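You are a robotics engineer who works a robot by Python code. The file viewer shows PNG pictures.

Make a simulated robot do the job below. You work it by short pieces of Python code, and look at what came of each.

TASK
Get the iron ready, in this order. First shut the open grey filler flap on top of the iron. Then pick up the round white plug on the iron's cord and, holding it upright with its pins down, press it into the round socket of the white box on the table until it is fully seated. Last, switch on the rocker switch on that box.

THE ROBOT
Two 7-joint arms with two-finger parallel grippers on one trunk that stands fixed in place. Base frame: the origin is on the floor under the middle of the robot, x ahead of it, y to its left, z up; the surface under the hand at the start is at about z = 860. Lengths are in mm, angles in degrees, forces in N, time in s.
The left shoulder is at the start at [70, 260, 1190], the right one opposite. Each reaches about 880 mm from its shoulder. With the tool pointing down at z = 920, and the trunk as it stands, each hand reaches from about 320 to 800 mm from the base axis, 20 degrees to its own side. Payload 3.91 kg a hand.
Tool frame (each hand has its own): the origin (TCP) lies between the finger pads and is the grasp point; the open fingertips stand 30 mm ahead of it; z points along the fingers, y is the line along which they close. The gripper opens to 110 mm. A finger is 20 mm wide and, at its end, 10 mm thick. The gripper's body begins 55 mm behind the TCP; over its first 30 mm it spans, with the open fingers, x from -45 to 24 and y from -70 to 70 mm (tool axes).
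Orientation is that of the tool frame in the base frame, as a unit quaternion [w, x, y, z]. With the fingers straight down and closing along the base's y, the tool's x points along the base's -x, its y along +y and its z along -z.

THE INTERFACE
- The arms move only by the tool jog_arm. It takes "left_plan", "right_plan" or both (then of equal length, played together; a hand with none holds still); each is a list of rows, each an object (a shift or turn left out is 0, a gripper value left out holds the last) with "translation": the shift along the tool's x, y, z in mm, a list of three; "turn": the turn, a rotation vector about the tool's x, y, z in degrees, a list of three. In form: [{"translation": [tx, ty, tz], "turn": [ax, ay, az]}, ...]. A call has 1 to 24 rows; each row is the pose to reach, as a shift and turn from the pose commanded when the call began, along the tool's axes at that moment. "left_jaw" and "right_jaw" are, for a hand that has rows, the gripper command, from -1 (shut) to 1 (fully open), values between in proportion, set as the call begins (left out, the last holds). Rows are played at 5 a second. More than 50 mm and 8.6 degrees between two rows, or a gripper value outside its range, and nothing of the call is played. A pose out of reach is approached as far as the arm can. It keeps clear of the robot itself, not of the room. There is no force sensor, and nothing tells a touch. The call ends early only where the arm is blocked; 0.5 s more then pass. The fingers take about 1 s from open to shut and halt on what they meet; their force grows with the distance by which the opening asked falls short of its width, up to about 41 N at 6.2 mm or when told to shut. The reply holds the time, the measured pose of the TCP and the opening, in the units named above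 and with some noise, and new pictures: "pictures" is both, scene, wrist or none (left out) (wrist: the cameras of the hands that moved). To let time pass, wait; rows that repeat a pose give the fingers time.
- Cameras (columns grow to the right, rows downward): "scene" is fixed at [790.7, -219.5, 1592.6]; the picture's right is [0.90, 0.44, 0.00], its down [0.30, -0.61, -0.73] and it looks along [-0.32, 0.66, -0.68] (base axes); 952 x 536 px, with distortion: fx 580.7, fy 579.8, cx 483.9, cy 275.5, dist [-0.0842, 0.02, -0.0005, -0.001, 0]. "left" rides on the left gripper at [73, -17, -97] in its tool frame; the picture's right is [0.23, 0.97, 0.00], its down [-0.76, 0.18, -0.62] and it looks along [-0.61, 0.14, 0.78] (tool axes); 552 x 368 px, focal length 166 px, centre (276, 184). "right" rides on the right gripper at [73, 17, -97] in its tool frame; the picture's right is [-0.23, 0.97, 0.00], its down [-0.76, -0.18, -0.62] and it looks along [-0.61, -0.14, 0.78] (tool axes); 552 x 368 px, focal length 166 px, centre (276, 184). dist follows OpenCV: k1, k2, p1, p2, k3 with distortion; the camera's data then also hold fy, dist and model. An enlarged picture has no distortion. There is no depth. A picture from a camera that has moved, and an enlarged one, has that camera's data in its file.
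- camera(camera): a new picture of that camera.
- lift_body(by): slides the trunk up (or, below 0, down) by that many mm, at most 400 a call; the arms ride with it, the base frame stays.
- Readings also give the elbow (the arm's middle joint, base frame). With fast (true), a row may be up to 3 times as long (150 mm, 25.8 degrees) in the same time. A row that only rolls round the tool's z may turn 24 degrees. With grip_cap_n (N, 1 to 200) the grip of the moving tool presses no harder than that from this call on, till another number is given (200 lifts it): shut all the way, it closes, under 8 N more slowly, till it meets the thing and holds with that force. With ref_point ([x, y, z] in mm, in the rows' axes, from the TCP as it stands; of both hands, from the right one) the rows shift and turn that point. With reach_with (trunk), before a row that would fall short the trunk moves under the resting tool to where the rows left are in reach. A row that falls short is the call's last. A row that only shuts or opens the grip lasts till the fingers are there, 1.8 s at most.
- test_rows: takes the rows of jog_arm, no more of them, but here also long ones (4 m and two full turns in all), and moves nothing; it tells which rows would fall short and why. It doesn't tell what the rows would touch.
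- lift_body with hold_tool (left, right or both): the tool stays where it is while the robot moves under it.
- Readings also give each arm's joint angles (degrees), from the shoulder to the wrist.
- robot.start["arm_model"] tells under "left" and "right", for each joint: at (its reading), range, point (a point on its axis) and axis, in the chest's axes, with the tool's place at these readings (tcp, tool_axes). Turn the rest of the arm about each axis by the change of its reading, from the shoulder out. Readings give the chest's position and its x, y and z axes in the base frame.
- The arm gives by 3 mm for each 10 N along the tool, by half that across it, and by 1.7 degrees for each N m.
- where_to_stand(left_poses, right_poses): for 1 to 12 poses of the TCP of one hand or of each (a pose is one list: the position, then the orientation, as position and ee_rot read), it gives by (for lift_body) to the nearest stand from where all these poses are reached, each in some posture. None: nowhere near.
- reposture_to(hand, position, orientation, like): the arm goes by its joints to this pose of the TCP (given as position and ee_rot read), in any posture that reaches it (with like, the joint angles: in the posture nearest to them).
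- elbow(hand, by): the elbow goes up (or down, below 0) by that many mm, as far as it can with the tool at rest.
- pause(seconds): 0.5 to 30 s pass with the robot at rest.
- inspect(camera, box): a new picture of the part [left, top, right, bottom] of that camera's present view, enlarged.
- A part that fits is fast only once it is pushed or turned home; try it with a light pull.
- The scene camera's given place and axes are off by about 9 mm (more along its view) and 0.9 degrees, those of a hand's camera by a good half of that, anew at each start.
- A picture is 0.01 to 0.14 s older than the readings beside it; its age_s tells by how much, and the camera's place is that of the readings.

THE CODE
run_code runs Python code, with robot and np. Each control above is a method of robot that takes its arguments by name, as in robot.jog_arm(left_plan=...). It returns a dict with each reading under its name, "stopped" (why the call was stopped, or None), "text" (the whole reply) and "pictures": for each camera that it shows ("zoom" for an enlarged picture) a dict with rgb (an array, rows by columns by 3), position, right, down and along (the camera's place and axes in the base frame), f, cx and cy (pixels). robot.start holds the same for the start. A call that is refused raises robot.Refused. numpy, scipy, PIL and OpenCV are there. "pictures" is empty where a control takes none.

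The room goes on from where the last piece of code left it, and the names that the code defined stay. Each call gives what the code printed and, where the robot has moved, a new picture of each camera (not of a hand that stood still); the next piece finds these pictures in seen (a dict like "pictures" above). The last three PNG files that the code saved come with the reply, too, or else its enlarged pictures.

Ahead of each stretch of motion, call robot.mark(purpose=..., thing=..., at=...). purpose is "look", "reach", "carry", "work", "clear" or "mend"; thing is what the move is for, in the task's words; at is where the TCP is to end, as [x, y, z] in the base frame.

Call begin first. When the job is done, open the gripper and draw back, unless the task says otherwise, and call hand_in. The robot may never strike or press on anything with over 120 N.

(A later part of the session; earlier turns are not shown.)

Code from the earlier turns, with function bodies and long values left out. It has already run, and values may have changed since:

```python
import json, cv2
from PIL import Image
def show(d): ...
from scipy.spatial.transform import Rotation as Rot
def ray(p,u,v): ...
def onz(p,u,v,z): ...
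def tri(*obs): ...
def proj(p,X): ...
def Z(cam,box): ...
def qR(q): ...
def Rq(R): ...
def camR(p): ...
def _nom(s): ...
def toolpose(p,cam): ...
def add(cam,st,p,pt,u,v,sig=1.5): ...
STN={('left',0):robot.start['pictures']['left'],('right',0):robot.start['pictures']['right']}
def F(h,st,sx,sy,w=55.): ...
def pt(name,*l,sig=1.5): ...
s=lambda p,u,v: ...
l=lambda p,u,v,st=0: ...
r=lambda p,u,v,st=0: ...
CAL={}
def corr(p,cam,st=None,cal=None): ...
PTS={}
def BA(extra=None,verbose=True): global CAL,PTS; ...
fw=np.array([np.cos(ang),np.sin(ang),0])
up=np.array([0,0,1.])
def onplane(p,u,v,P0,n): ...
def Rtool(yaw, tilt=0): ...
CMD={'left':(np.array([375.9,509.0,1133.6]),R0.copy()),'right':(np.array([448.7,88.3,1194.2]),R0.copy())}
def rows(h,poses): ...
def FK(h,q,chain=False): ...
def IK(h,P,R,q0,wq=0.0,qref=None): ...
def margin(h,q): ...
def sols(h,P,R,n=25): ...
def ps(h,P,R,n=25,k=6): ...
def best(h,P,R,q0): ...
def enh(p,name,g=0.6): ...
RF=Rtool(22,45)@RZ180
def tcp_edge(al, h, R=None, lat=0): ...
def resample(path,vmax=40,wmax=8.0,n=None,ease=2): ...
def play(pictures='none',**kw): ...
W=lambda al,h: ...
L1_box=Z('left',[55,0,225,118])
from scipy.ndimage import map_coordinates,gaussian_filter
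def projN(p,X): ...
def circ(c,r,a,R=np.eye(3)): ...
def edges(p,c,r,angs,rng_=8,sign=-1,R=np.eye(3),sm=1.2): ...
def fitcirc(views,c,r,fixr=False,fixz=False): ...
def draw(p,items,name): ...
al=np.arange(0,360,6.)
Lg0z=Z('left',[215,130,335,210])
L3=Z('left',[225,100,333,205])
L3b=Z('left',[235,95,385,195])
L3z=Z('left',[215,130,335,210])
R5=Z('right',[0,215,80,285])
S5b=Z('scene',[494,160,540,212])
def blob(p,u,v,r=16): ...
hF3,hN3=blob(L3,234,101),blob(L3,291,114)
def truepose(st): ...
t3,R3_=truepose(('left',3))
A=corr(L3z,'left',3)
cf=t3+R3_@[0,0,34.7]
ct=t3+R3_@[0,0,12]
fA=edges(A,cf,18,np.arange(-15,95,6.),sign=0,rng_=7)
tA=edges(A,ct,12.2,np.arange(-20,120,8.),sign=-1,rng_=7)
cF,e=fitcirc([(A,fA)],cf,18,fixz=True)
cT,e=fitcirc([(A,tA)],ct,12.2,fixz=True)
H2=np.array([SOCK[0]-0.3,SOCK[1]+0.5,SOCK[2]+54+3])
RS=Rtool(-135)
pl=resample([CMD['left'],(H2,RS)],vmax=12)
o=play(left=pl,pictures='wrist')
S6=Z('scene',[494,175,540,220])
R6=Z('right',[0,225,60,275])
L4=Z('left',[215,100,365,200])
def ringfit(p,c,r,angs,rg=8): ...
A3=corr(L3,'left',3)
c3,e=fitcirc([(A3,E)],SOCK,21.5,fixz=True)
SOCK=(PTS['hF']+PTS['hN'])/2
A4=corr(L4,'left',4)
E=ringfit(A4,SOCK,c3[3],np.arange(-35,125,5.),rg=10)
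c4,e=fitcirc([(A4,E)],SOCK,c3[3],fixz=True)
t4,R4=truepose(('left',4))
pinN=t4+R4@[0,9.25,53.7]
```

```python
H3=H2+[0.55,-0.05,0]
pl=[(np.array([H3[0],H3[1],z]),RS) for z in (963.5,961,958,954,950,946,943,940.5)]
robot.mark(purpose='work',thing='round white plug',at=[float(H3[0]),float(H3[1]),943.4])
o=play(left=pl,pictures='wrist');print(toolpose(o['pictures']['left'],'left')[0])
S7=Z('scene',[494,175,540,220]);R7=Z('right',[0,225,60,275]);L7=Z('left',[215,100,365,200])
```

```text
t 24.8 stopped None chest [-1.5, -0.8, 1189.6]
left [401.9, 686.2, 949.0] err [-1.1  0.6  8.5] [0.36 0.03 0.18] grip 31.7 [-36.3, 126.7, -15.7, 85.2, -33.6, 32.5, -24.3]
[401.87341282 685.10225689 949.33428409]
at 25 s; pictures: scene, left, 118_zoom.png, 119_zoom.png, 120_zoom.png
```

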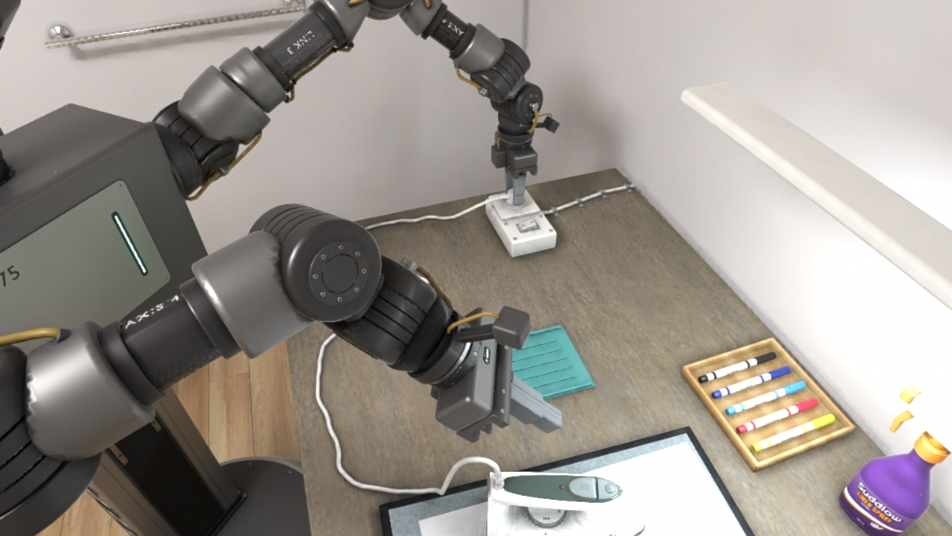

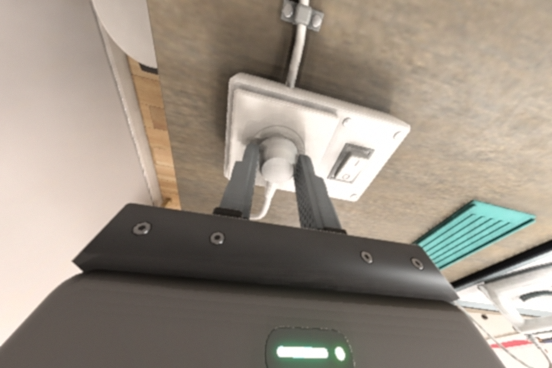

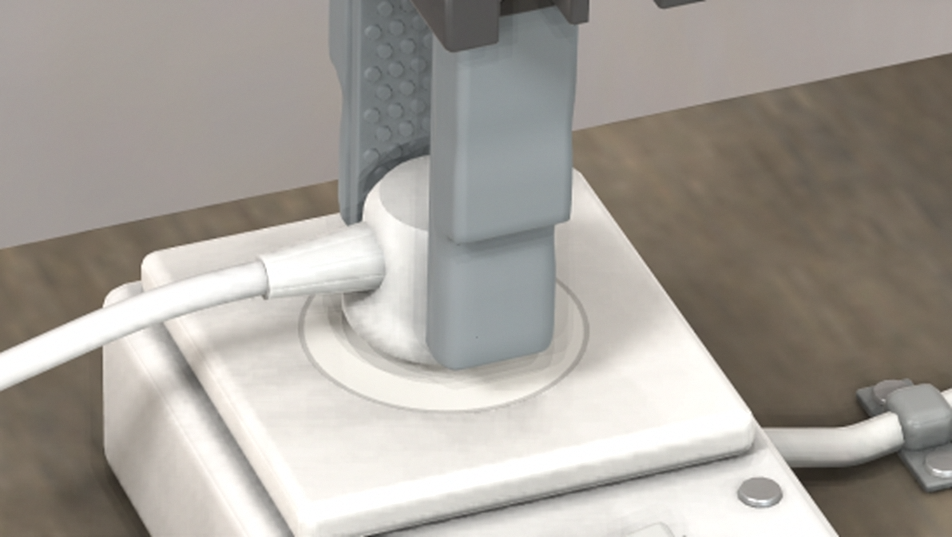

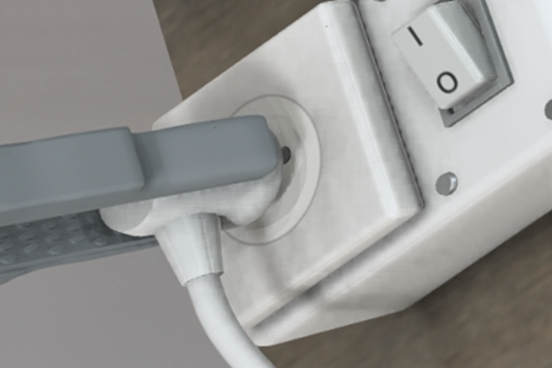

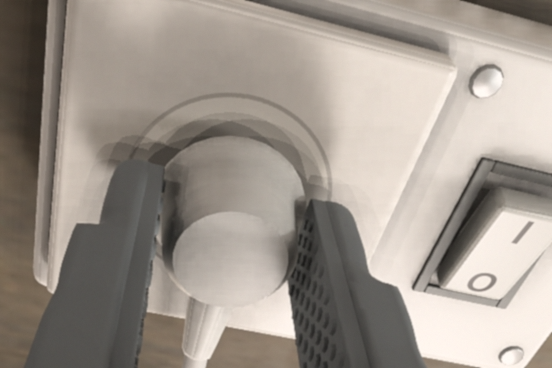

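```python
pl=[(np.array([H3[0],H3[1],z]),RS) for z in (938,935,932.5,930.5)]
o=play(left=pl,pictures='wrist');print(toolpose(o['pictures']['left'],'left')[0])
S8=Z('scene',[494,175,540,220]);R8=Z('right',[0,225,60,275]);L8=Z('left',[215,100,365,200])
```

```text
t 25.8 stopped None chest [-1.6, -2.0, 1188.6]
left [402.8, 685.3, 943.9] err [-0.2 -0.3 13.4] [ 0.55 -0.14  0.13] grip 31.7 [-37.2, 126.3, -15.2, 84.9, -33.2, 32.0, -24.2]
[401.69397493 684.656391   944.58857811]
at 26 s; pictures: scene, left, 123_zoom.png, 124_zoom.png, 125_zoom.png
```

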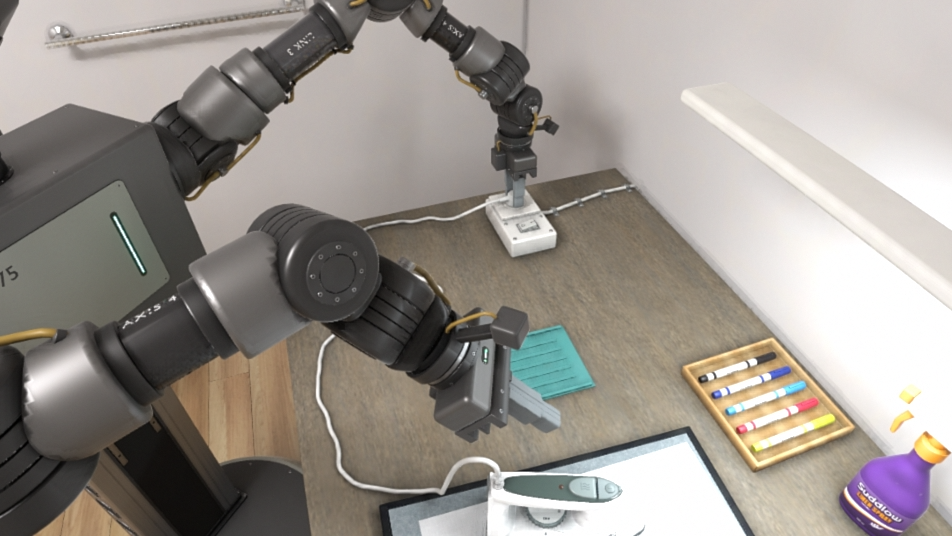

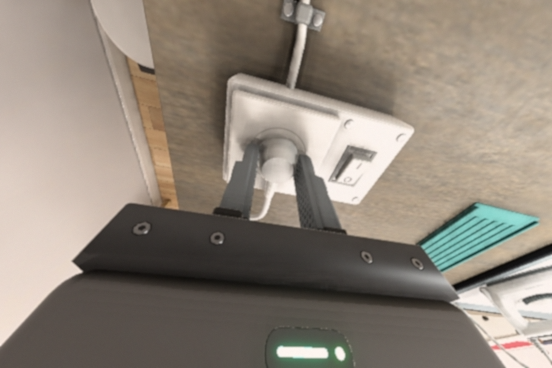

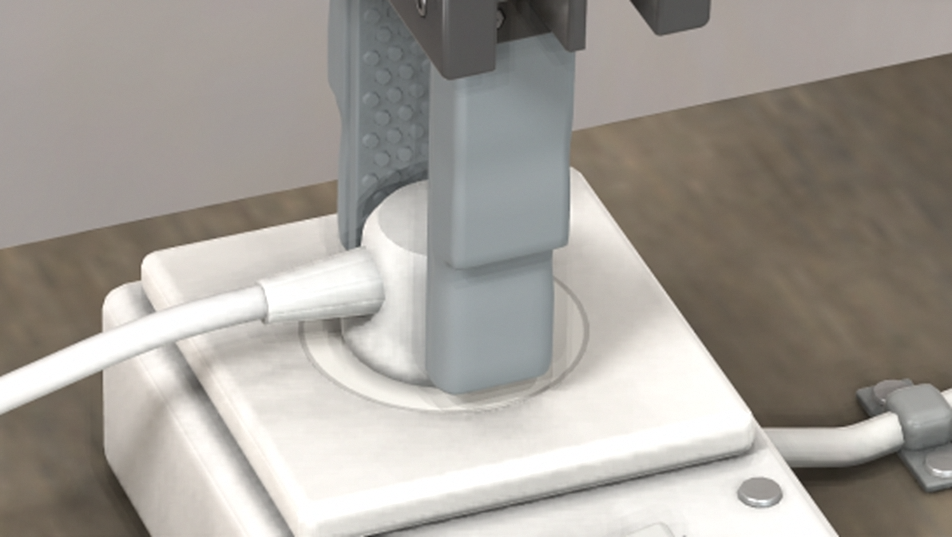

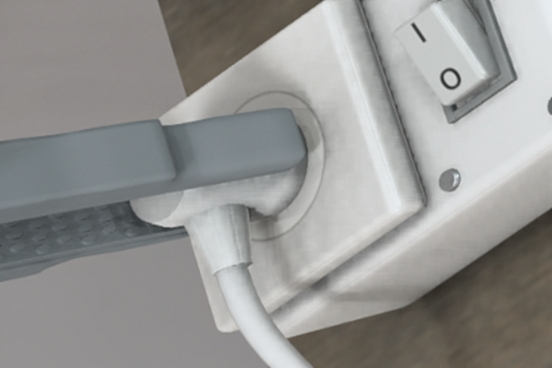

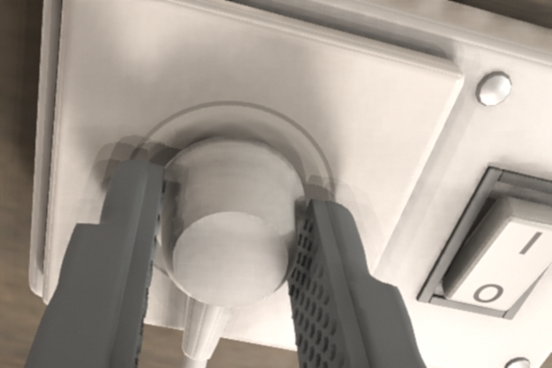

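```python
D8=corr(S8,'scene');D7=corr(S7,'scene');D6=corr(S6,'scene')
E=ringfit(D8,SOCK,24.8,np.arange(-150,-80,5.));print(fitcirc([(D8,E)],SOCK,24.8,fixz=True,fixr=True))
im=cv2.resize(S8['rgb'][270:430,290:530],None,fx=4,fy=4,interpolation=cv2.INTER_CUBIC)
im=(255*(im/255.)**2.2).astype('uint8');raw=im.copy()
for dz,col in ((0,(255,0,0)),(2,(0,0,255))):
    for u,v in projN(D8,circ(SOCK+[0,0,dz],18,np.arange(-170,-60,5.))): cv2.circle(im,(int((u-290+.5)*4),int((v-270+.5)*4)),2,col,-1)
Image.fromarray(im).save('a.png');Image.fromarray(raw).save('b.png')
im=cv2.resize(R8['rgb'][80:260,190:350],None,fx=4,fy=4,interpolation=cv2.INTER_CUBIC);Image.fromarray(im).save('c.png')
```

```text
(array([402.7 , 685.04, 908.46,  24.8 ]), np.float64(0.06))
at 26 s; pictures: a.png, b.png, c.png
```

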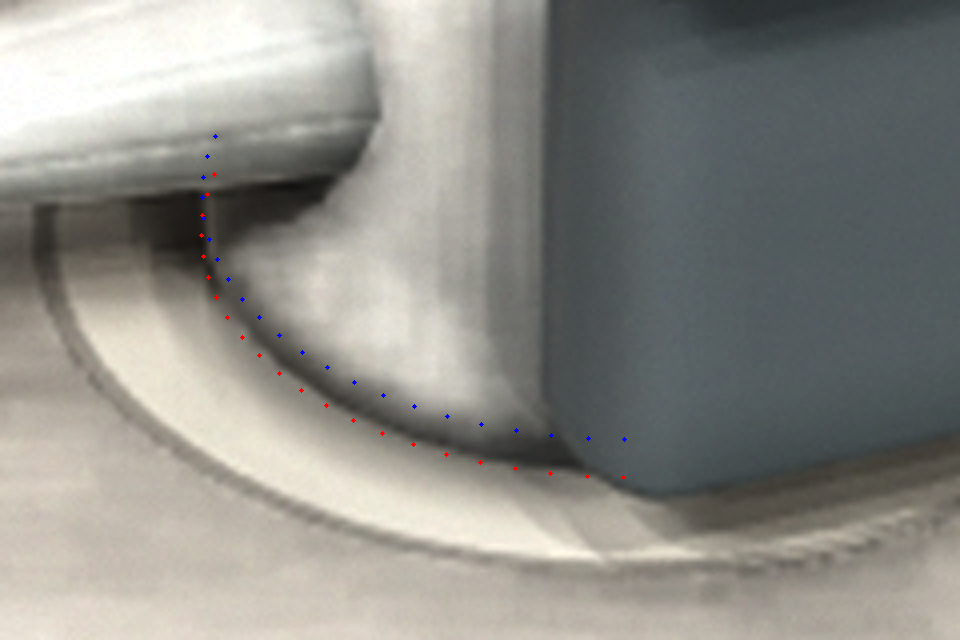

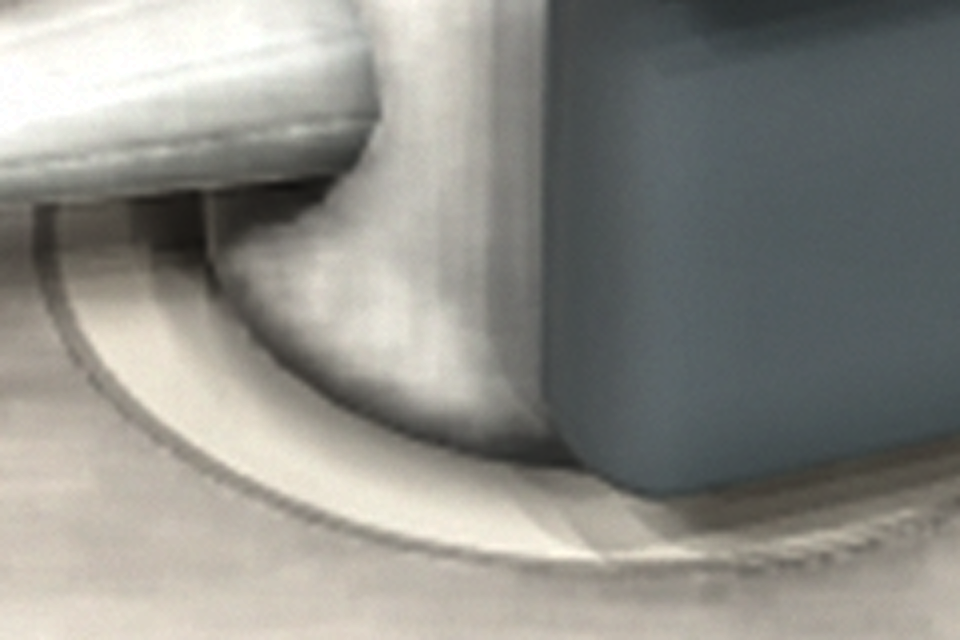

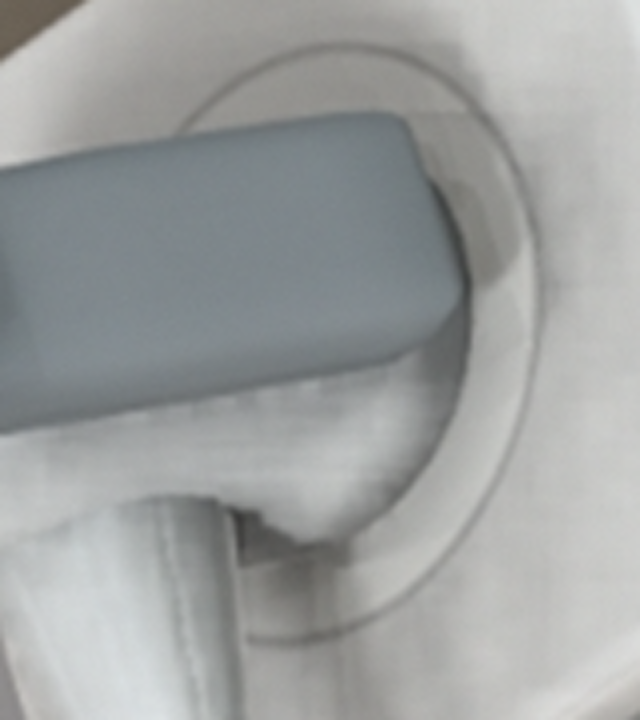

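```python
pl=[(np.array([H3[0],H3[1],z]),RS) for z in (928.5,927)]
o=play(left=pl)
S9=Z('scene',[494,175,540,220])
def shift(a,b,box):
    x0,y0,x1,y1=box;f=lambda p:p['rgb'][y0:y1,x0:x1].astype(np.float32).mean(2)
    M=np.eye(2,3,dtype=np.float32);cv2.findTransformECC(f(a),f(b),M,cv2.MOTION_TRANSLATION,(3,100,1e-5),None,3);return M[:,2].round(2)
print('relief',shift(S8,S9,(245,262,345,325)),'finger',shift(S8,S9,(435,235,560,290)),'box',shift(S8,S9,(720,460,800,520)))
```

```text
t 26.3 stopped None chest [-2.3, -4.0, 1189.9]
left [402.7, 685.3, 943.8] err [-0.3 -0.3 16.8] [ 0.6  -0.25  0.13] grip 31.3 [-37.4, 126.2, -15.1, 84.8, -33.1, 31.9, -24.2]
relief [-0.13  0.26] finger [-0.34  0.06] box [ 0. -0.]
at 26 s; pictures: scene, 128_zoom.png
```

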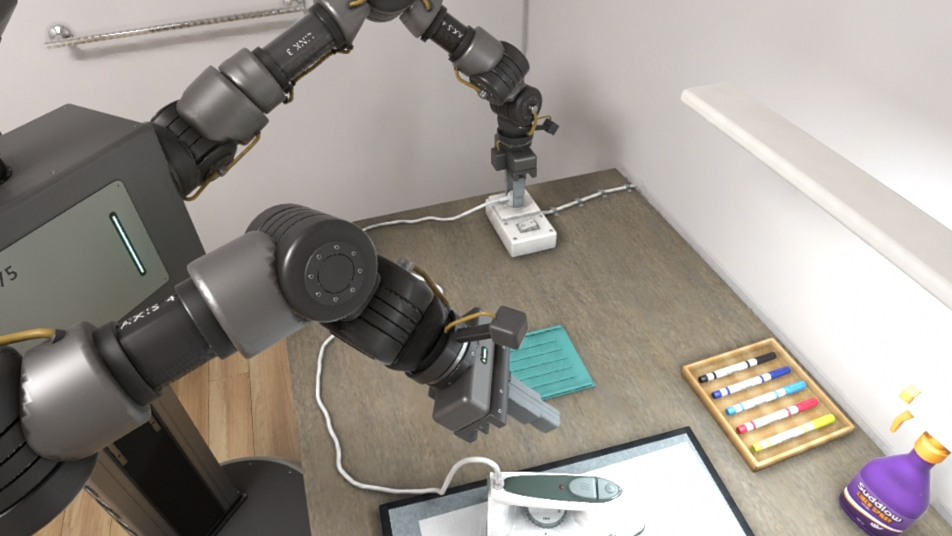

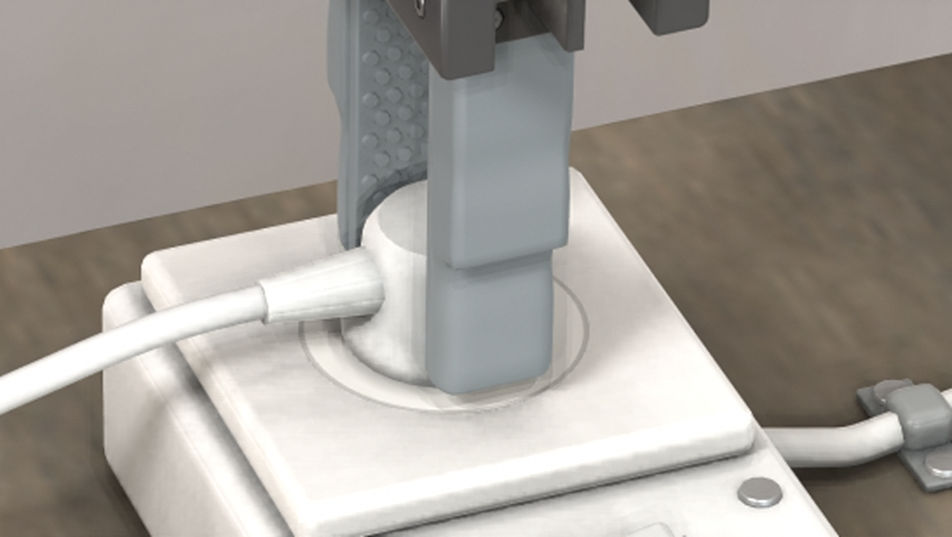

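```python
A1=corr(L1_box,'left',1);A4=corr(L4,'left',4)
ax=np.array([1,1,0])/np.sqrt(2);ay=np.array([-1,1,0])/np.sqrt(2);RC=(PTS['O']+PTS['I'])/2;print(RC)
for a_,b_ in [((202,56),(480,177)),((283,128),(542,192)),((250,220),(487,265)),((178,158),(430,253))]:
    X,e=tri((A1,*a_),(A4,*b_));print(round((X-RC)@ax,1),round((X-RC)@ay,1),X[2],e)
at=lambda z:(np.array([H3[0],H3[1],z]),RS)
robot.mark(purpose='clear',thing='round white plug',at=[float(H3[0]),float(H3[1]),980.0])
o=play(left=[at(935),at(943)])
o=play(left=[at(943),at(951),at(966),at(980)],left_jaw=-0.05)
S10=Z('scene',[494,175,540,220]);L10=Z('left',[215,90,365,190])
print('relief',shift(S9,S10,(245,262,345,325)))
```

```text
[455.00197402 631.19519561 907.19939331]
14.1 9.2 908.7 [0.4, 0.4]
14.8 -9.1 909.1 [0.9, 0.9]
-13.9 -9.5 904.9 [0.1, 0.1]
-14.2 9.0 904.1 [0.2, 0.2]
t 27.2 stopped None chest [-0.2, -1.3, 1189.3]
left [402.9, 685.7, 943.9] err [-0.1  0.1  0.9] [0.02 0.26 0.03] grip 31.6 [-36.4, 126.4, -15.6, 85.3, -33.6, 32.5, -24.3]
t 29.2 stopped None chest [0.1, -1.0, 1189.6]
left [402.9, 684.8, 980.3] err [-0.1 -0.8  0.3] [0.02 0.26 0.03] grip 52.8 [-31.6, 128.7, -17.8, 85.9, -35.8, 35.6, -25.1]
relief [ 0.74 -0.16]
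at 29 s; pictures: scene, right, left, 132_zoom.png, 133_zoom.png
```

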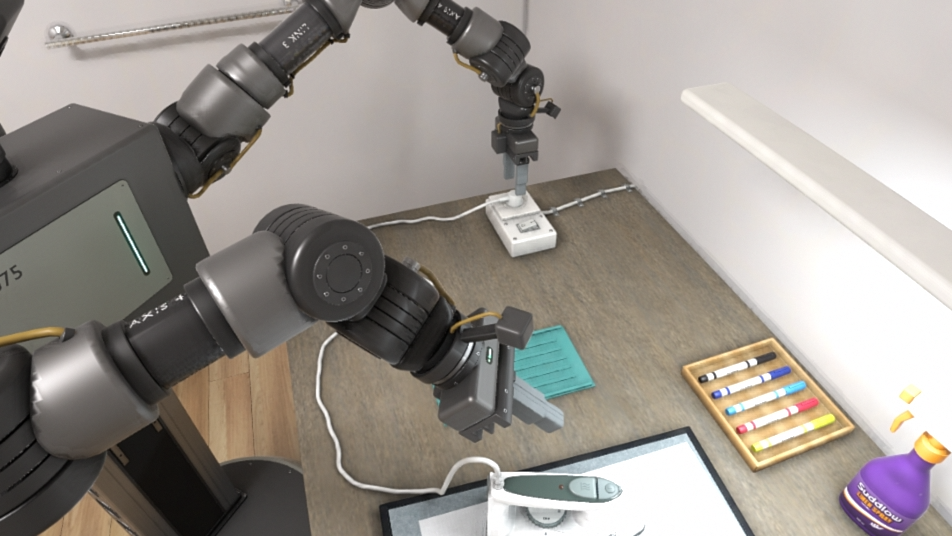

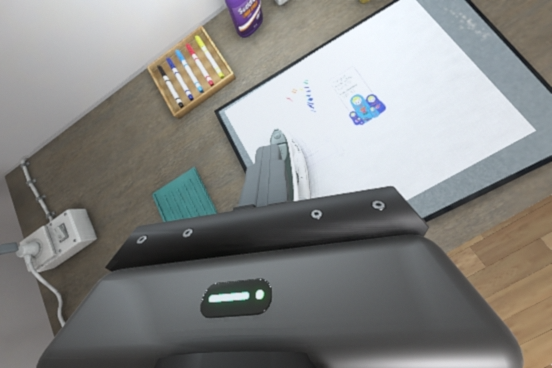

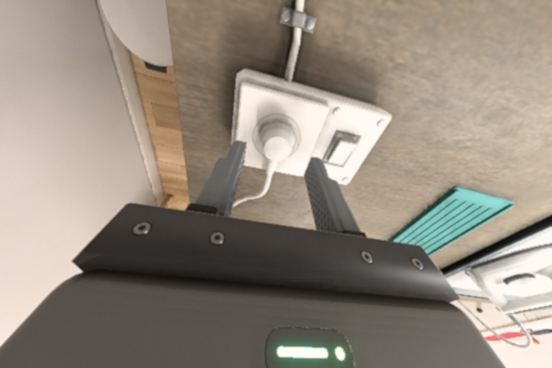

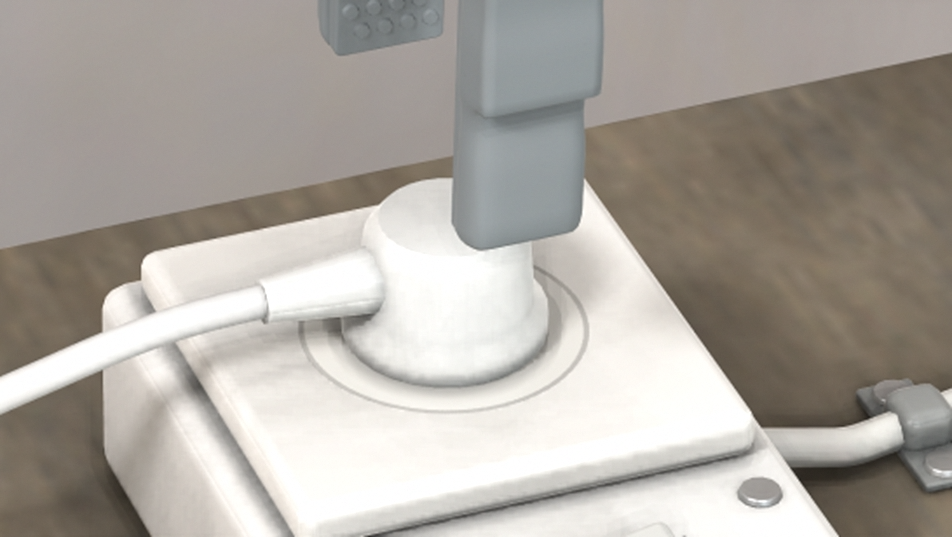

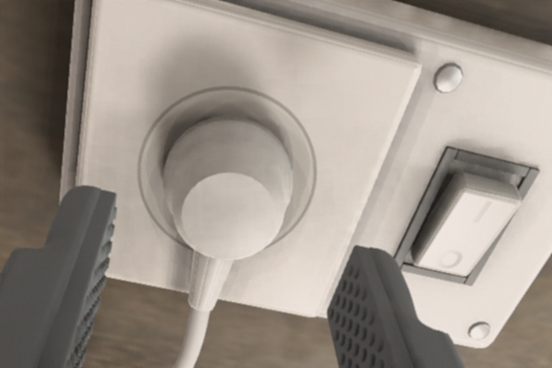

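```python
K=RC+ax*17.5
kz=lambda z:(np.array([K[0],K[1],z]),RS)
p0=CMD['left'][0]
mid=lambda s_,z:(np.array([*(p0[:2]+(K[:2]-p0[:2])*s_),z]),RS)
pl=[mid(.12,981),mid(.38,981),mid(.68,976),mid(.9,966),kz(955),kz(947),kz(942),kz(938),kz(935),kz(933)]
print(robot.test_rows(left_plan=rows('left',pl))['text'])
robot.mark(purpose='work',thing='rocker switch',at=[float(a) for a in pl[-1][0]])
o=play(left=pl,left_jaw=-1)
S11=Z('scene',[500,195,560,245]);L11=Z('left',[215,110,335,200])
```

```text
every row is in reach
t 31.5 stopped None chest [-0.1, -1.5, 1189.7]
left [469.0, 643.5, 936.9] err [ 1.6 -0.1  3.9] [0.21 0.09 0.18] grip 0.1 [-47.4, 131.7, -4.7, 81.5, -32.5, 33.9, -16.8]
at 32 s; pictures: scene, left, 137_zoom.png, 138_zoom.png
```

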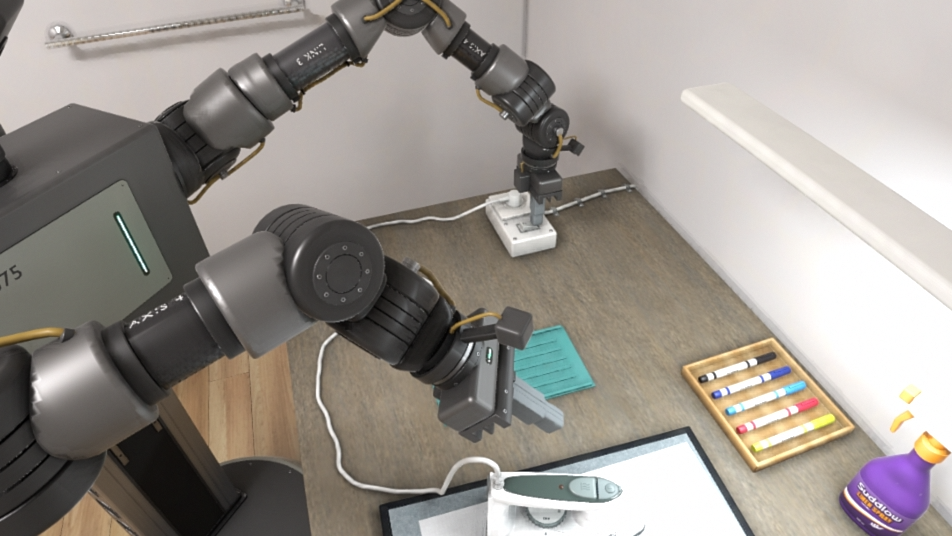

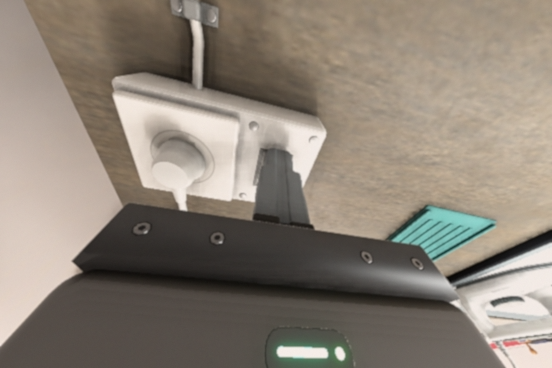

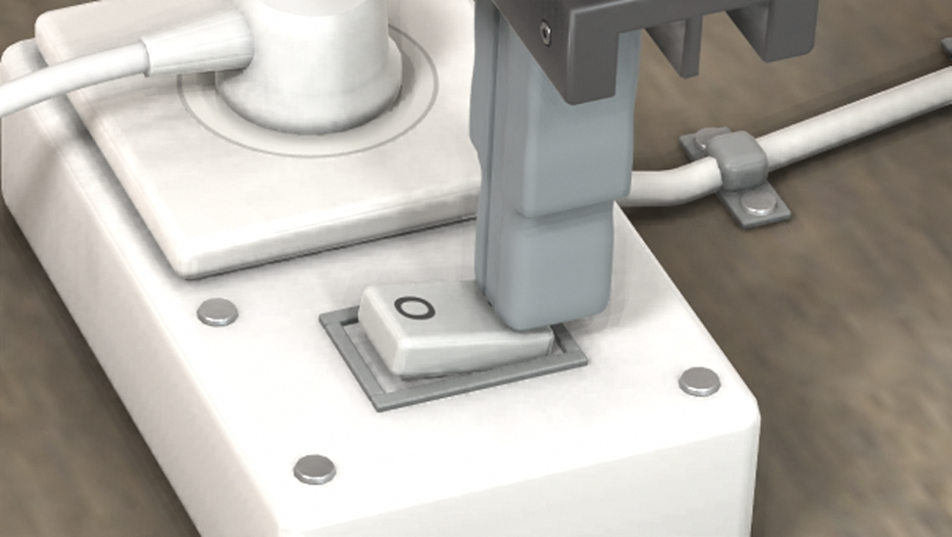

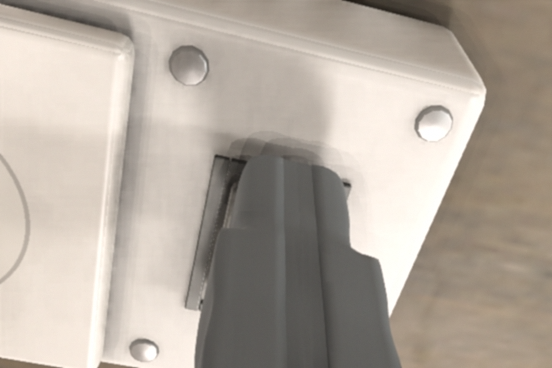

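```python
end=np.array([K[0]-45,K[1]-45,1090.])
robot.mark(purpose='clear',thing='rocker switch',at=[float(a) for a in end])
o=play(left=[kz(944),kz(965)])
pl=resample([CMD['left'],(np.array([K[0]-8,K[1]-8,1015.]),RS),(end,RS)],vmax=32,ease=1)
pr=resample([CMD['right'],(CMD['right'][0]-fw*30+up*15,RF)],n=len(pl),ease=1)
print(robot.test_rows(left_plan=rows('left',pl),right_plan=rows('right',pr))['text'])
o=play(left=pl,right=pr,left_jaw=1,right_jaw=1)
S12=Z('scene',[475,180,570,260]);S13=Z('scene',[562,466,632,512]);R13=Z('right',[0,195,110,290])
```

```text
t 32.5 stopped None chest [0.2, -1.0, 1189.6]
left [467.7, 644.3, 964.9] err [ 0.3  0.7 -0.1] [0.02 0.26 0.03] grip 0.1 [-43.2, 132.9, -6.5, 82.2, -34.5, 36.4, -17.6]
every row is in reach
t 34.9 stopped None chest [-0.0, -1.3, 1189.6]
left [422.6, 596.7, 1091.2] err [ 0.2 -1.9  1.2] [0.   0.   0.03] grip 109.7 [-19.4, 135.9, -7.7, 95.9, -51.4, 39.1, -19.8]
right [654.7, 80.0, 1138.3] err [-1.9  0.8 -1. ] [-0.09  0.06  0.18] grip 109.9 [108.6, -1.5, -88.9, 76.2, -69.7, -19.6, -35.4]
at 35 s; pictures: scene, right, left, 143_zoom.png, 144_zoom.png, 145_zoom.png
```

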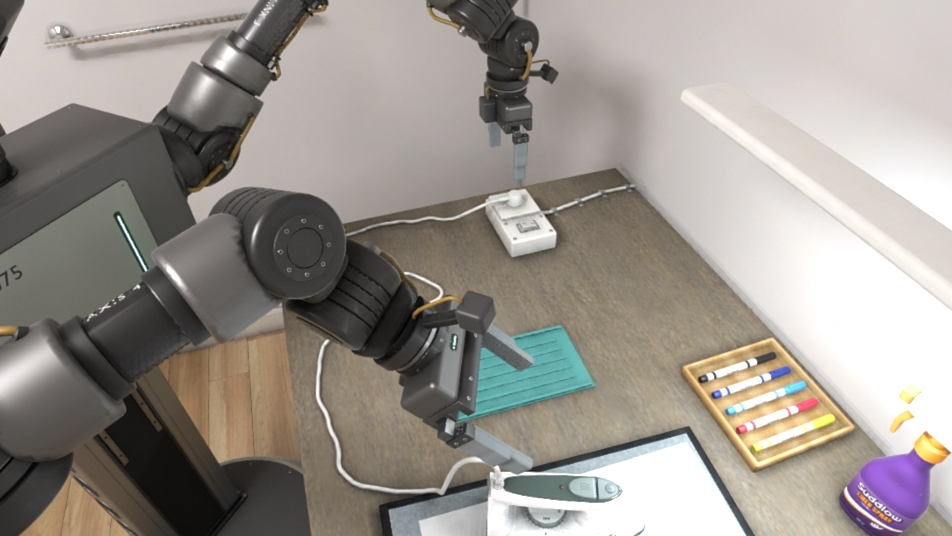

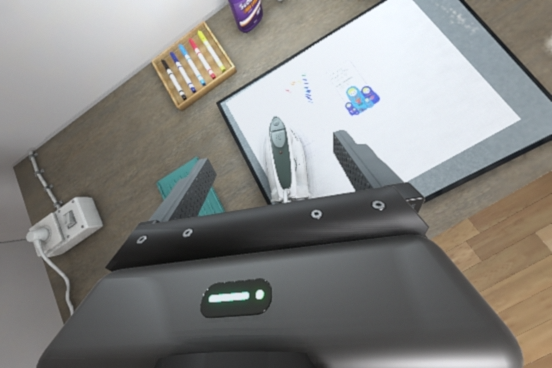

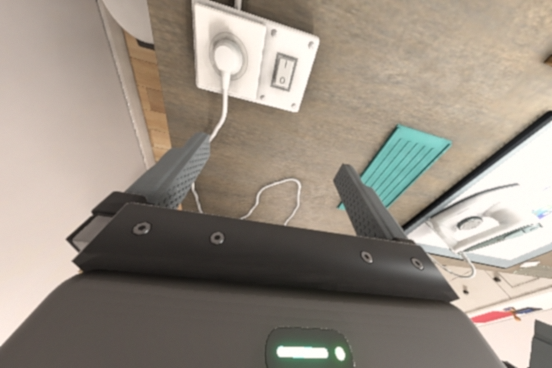

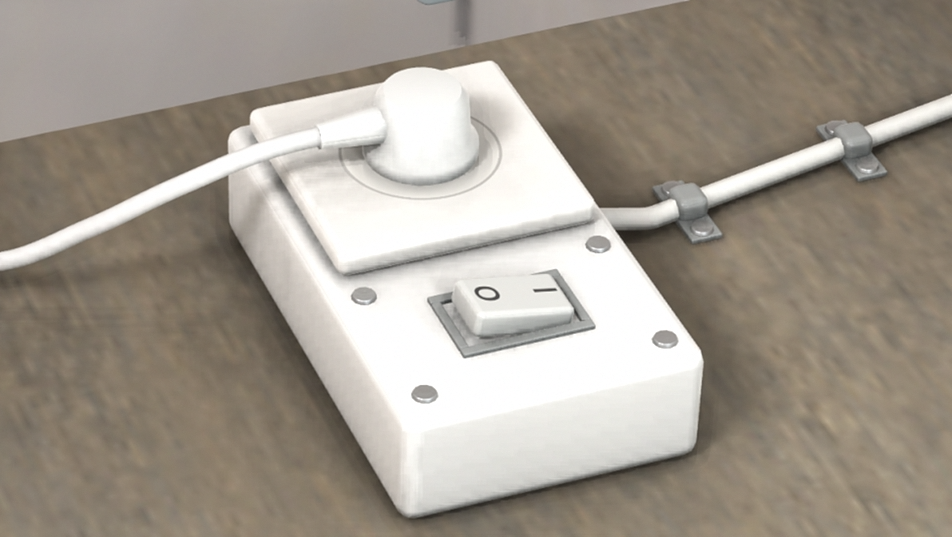

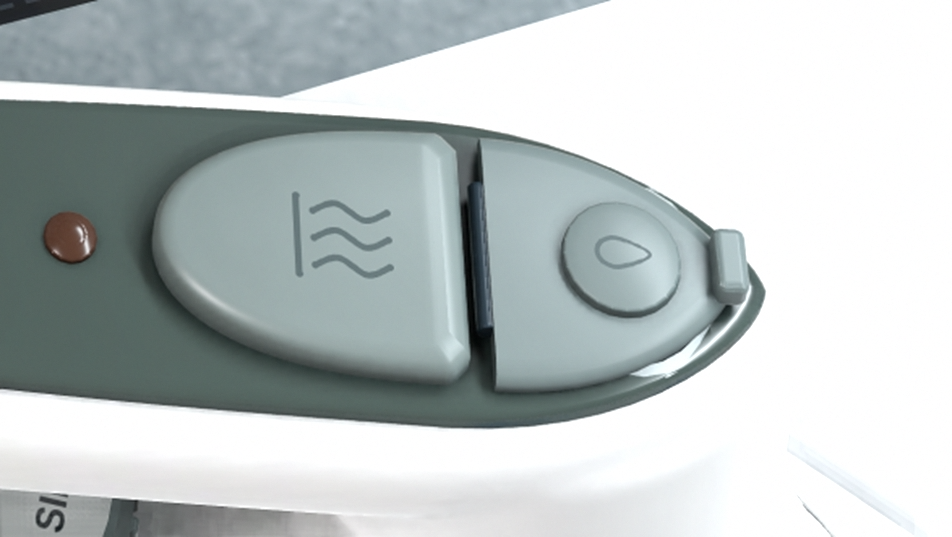

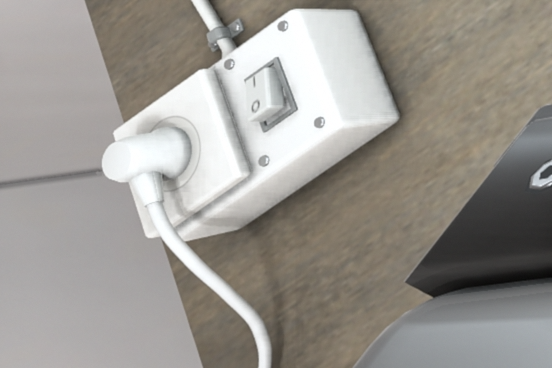

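Request:
hand_in()

```text
Handed in.
```

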